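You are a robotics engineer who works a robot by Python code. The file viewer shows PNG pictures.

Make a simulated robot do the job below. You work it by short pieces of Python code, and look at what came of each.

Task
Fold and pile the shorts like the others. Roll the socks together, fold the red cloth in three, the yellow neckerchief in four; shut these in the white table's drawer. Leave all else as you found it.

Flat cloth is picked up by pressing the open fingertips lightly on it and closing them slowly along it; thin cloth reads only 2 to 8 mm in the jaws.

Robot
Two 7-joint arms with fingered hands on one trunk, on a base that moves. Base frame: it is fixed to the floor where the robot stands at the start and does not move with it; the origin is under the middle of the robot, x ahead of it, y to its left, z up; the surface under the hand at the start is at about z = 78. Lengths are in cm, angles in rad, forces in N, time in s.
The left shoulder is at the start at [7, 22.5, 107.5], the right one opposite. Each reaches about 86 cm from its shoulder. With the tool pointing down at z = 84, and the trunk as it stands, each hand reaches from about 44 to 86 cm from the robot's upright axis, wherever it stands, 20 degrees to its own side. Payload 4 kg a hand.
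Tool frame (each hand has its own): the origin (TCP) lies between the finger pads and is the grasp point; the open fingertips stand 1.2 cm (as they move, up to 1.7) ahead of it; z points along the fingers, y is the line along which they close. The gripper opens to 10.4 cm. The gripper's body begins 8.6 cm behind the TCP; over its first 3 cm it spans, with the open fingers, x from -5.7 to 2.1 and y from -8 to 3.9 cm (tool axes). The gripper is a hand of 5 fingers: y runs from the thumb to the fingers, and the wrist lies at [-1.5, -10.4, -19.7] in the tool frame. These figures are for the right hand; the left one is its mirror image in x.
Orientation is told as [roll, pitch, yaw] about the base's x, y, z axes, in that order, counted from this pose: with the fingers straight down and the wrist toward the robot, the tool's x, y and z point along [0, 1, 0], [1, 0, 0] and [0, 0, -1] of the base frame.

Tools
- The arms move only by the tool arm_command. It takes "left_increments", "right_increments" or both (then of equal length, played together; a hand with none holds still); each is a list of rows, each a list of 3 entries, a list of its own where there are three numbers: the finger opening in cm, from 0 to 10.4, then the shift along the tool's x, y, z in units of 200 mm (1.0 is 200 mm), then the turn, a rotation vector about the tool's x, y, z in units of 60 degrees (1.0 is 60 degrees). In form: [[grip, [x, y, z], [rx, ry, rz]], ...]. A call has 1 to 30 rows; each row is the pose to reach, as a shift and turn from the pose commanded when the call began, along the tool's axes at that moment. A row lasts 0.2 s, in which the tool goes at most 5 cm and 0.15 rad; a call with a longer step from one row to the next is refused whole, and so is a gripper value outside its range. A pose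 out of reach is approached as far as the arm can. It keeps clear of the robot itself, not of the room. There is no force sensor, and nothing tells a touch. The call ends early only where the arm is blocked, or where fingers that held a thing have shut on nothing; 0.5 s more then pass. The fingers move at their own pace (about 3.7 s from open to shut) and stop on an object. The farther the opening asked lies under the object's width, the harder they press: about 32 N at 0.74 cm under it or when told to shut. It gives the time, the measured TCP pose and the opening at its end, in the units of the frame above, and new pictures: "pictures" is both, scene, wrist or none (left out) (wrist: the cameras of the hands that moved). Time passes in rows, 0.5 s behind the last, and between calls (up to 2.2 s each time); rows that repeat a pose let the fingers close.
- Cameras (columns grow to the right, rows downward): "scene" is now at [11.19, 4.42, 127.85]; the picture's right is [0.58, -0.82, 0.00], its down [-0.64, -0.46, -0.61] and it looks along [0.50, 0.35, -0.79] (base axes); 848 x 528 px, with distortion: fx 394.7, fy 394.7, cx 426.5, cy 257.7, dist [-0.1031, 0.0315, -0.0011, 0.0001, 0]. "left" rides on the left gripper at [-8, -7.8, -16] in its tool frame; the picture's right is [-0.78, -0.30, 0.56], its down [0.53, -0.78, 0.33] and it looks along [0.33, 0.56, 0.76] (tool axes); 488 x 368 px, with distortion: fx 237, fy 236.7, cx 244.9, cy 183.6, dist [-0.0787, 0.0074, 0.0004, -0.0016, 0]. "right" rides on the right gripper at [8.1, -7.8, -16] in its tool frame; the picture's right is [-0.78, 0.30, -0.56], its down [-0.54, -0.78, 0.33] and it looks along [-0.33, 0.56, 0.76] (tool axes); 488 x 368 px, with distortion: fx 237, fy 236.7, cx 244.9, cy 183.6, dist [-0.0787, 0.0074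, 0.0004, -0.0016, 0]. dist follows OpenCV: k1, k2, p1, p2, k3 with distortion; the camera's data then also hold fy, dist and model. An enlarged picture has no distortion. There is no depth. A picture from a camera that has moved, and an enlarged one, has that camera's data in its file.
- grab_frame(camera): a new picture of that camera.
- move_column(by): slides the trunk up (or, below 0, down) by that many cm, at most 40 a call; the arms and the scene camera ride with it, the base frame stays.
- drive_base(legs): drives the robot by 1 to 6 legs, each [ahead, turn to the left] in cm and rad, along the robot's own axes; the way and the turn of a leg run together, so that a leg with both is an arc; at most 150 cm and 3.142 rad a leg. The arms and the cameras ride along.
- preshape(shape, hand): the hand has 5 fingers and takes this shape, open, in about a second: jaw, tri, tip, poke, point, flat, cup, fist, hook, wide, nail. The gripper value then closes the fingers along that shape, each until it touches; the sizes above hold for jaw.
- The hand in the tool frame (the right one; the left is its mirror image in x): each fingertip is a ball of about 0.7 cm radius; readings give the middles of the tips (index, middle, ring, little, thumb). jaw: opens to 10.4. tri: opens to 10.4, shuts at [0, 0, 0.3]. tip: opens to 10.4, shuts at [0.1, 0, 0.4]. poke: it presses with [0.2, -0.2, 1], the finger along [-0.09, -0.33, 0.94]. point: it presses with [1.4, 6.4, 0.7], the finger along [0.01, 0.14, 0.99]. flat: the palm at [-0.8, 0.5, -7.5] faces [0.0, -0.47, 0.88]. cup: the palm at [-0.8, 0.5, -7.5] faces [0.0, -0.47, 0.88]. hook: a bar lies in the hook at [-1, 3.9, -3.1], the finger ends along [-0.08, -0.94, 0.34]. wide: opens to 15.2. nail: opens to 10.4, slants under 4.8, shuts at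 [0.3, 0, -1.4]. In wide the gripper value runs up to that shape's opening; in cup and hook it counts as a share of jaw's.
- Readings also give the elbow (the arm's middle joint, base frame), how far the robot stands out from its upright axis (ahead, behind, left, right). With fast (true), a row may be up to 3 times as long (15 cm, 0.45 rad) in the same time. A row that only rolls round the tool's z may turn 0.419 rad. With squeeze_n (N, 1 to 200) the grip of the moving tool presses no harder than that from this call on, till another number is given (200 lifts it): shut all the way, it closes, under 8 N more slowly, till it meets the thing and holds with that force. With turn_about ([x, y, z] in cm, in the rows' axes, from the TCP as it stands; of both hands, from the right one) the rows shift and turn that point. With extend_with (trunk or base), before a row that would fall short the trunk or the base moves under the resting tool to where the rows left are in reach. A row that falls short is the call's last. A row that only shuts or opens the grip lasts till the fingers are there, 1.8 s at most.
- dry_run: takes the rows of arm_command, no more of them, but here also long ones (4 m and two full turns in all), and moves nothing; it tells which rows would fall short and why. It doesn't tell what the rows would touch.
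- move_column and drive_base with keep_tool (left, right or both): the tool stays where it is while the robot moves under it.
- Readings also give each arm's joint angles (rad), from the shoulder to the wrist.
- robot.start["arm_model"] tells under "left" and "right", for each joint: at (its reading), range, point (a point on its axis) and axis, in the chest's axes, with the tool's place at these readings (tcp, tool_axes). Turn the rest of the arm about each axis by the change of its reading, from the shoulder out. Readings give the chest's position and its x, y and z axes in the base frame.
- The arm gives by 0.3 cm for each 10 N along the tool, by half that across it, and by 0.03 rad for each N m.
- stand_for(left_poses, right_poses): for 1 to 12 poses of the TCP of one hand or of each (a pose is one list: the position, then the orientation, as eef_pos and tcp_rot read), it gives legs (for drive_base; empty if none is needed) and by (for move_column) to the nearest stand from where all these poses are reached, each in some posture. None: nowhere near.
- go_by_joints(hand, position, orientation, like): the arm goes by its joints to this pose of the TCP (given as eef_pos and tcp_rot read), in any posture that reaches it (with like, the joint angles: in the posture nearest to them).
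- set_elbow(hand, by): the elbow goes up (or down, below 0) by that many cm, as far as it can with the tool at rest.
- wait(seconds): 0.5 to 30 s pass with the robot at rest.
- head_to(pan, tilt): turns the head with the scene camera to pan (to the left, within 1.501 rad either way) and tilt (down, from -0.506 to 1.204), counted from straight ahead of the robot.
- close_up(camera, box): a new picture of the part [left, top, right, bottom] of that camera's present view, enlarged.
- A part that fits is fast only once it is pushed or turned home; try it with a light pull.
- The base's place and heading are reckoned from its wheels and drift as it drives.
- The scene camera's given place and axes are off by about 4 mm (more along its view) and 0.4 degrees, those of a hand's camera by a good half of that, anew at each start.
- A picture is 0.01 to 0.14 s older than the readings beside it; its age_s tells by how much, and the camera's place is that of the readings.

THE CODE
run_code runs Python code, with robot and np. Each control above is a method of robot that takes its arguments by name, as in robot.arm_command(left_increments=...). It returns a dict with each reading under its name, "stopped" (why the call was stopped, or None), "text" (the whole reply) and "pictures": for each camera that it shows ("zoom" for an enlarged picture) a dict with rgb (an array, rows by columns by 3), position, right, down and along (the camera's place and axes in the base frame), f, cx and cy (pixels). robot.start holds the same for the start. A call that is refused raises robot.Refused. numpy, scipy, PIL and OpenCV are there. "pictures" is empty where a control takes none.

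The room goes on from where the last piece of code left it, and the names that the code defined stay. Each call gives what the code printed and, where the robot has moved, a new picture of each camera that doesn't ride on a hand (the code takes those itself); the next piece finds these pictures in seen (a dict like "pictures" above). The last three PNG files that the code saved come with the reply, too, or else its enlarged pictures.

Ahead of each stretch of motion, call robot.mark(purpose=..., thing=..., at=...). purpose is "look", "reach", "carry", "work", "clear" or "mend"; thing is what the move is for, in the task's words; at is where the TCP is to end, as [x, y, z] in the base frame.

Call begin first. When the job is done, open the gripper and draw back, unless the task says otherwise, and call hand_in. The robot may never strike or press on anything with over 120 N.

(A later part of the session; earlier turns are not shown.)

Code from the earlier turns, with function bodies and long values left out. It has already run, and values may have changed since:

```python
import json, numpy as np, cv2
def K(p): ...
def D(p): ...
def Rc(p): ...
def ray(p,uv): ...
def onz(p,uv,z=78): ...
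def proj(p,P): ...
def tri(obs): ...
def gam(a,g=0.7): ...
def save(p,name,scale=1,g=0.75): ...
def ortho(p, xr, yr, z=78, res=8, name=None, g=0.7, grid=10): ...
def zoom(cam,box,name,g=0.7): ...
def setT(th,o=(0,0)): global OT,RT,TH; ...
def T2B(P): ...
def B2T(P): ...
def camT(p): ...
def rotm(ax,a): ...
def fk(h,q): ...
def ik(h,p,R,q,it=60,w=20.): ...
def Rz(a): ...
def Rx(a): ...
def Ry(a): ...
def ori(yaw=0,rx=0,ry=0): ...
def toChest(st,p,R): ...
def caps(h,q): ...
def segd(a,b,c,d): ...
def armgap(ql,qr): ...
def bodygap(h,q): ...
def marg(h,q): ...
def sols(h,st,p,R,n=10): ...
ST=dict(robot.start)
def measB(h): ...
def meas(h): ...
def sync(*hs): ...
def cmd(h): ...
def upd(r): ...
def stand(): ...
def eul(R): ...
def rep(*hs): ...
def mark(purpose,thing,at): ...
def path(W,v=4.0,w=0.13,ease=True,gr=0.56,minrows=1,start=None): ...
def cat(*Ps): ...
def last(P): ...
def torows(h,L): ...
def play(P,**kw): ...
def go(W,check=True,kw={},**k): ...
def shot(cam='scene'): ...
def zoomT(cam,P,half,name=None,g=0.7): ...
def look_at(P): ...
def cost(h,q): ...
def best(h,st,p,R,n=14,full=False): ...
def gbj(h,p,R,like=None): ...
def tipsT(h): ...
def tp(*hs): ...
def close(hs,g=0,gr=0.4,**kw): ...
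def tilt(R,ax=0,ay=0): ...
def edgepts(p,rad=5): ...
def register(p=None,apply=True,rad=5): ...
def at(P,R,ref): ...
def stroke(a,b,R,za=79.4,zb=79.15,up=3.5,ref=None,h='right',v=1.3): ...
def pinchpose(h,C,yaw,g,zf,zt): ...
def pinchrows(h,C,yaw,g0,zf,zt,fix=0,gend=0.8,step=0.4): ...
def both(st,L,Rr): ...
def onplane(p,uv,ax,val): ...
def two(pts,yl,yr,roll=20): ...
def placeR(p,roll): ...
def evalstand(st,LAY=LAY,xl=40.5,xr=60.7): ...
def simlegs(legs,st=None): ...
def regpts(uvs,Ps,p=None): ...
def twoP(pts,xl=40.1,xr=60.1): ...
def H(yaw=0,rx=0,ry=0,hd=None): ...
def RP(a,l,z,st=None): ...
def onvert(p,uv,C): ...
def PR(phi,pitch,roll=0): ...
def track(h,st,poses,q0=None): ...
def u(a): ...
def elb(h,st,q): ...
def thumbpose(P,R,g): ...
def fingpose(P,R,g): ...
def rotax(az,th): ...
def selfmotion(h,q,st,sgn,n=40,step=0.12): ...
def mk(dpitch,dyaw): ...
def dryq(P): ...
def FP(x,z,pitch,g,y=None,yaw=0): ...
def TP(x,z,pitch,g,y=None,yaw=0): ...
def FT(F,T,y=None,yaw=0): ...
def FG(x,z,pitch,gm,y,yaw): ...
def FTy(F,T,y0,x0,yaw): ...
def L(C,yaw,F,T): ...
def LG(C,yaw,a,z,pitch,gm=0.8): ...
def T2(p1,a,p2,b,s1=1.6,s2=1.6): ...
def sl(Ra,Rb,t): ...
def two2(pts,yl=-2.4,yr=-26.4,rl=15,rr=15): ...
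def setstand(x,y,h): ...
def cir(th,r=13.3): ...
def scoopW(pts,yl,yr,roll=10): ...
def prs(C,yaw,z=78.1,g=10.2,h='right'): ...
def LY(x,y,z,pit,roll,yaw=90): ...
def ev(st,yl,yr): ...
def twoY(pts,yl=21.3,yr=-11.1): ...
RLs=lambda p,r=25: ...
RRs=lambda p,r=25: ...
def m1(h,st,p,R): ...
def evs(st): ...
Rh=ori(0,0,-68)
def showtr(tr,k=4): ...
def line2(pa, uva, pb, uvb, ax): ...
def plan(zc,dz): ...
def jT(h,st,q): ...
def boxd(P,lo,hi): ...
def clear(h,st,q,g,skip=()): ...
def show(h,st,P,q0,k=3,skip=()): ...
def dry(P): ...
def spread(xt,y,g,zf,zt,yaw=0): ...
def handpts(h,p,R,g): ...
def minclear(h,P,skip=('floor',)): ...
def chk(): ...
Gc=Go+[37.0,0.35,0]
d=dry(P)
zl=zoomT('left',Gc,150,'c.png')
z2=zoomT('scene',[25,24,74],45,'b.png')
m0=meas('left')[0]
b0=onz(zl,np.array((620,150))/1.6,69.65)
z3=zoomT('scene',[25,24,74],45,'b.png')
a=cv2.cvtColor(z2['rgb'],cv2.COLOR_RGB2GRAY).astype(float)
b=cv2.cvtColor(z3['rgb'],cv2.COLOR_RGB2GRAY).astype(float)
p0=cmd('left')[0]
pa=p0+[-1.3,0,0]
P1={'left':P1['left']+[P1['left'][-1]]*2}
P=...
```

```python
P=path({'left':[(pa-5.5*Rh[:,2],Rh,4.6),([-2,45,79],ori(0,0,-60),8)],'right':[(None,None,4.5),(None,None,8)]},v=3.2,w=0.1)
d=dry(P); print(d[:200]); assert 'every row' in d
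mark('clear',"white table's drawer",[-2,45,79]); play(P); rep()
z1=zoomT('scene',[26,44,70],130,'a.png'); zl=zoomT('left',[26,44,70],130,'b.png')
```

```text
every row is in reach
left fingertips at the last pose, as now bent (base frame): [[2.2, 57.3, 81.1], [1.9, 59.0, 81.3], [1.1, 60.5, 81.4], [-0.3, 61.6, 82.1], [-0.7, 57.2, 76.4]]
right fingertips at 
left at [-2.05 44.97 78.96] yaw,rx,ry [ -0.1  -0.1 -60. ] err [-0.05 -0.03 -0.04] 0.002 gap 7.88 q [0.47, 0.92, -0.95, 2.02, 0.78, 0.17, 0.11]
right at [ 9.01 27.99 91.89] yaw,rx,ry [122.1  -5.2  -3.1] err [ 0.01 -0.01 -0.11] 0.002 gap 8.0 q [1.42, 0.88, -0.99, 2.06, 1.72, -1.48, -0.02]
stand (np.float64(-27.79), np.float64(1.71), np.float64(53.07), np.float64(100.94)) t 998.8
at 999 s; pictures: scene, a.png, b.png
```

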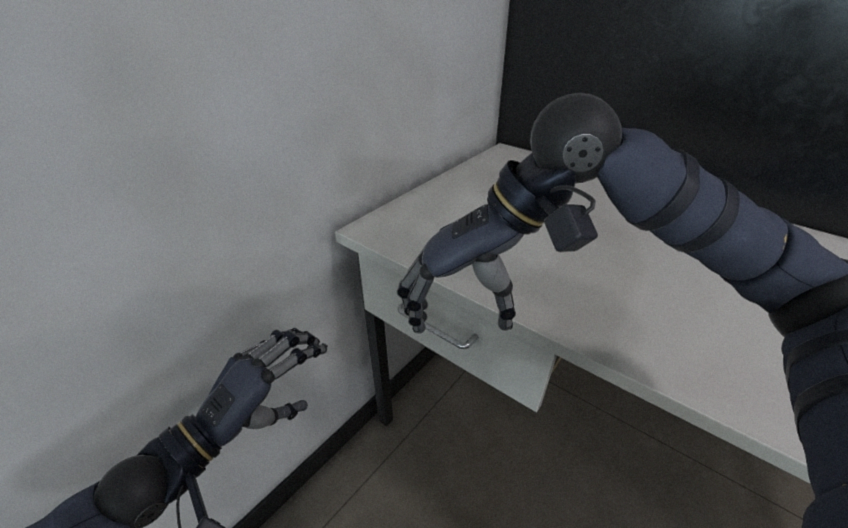

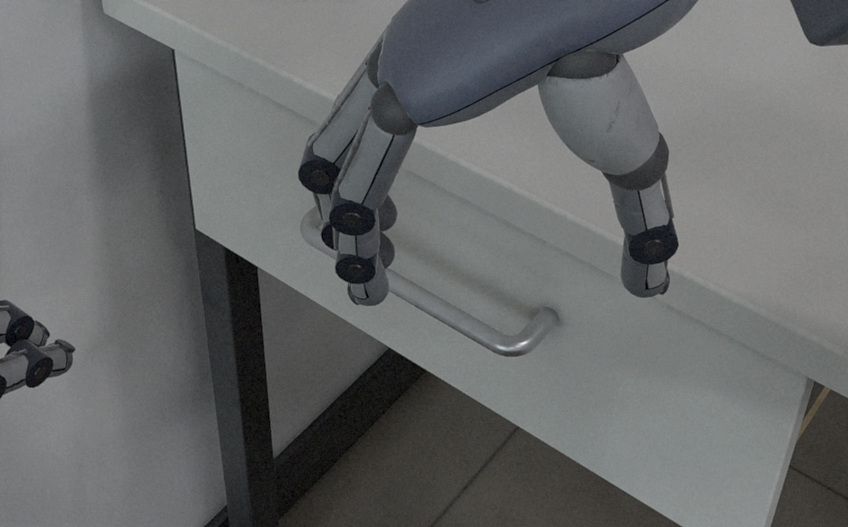

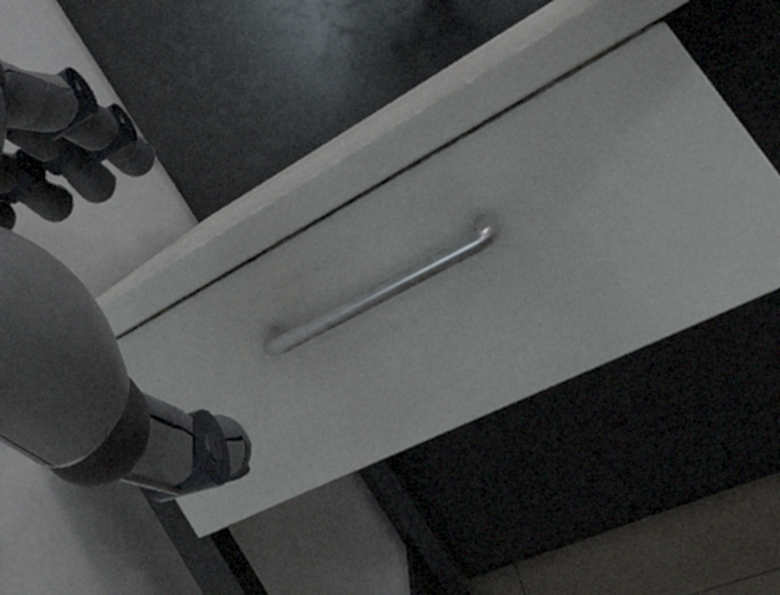

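Request:
hand_in()

```text
Handed in.
```

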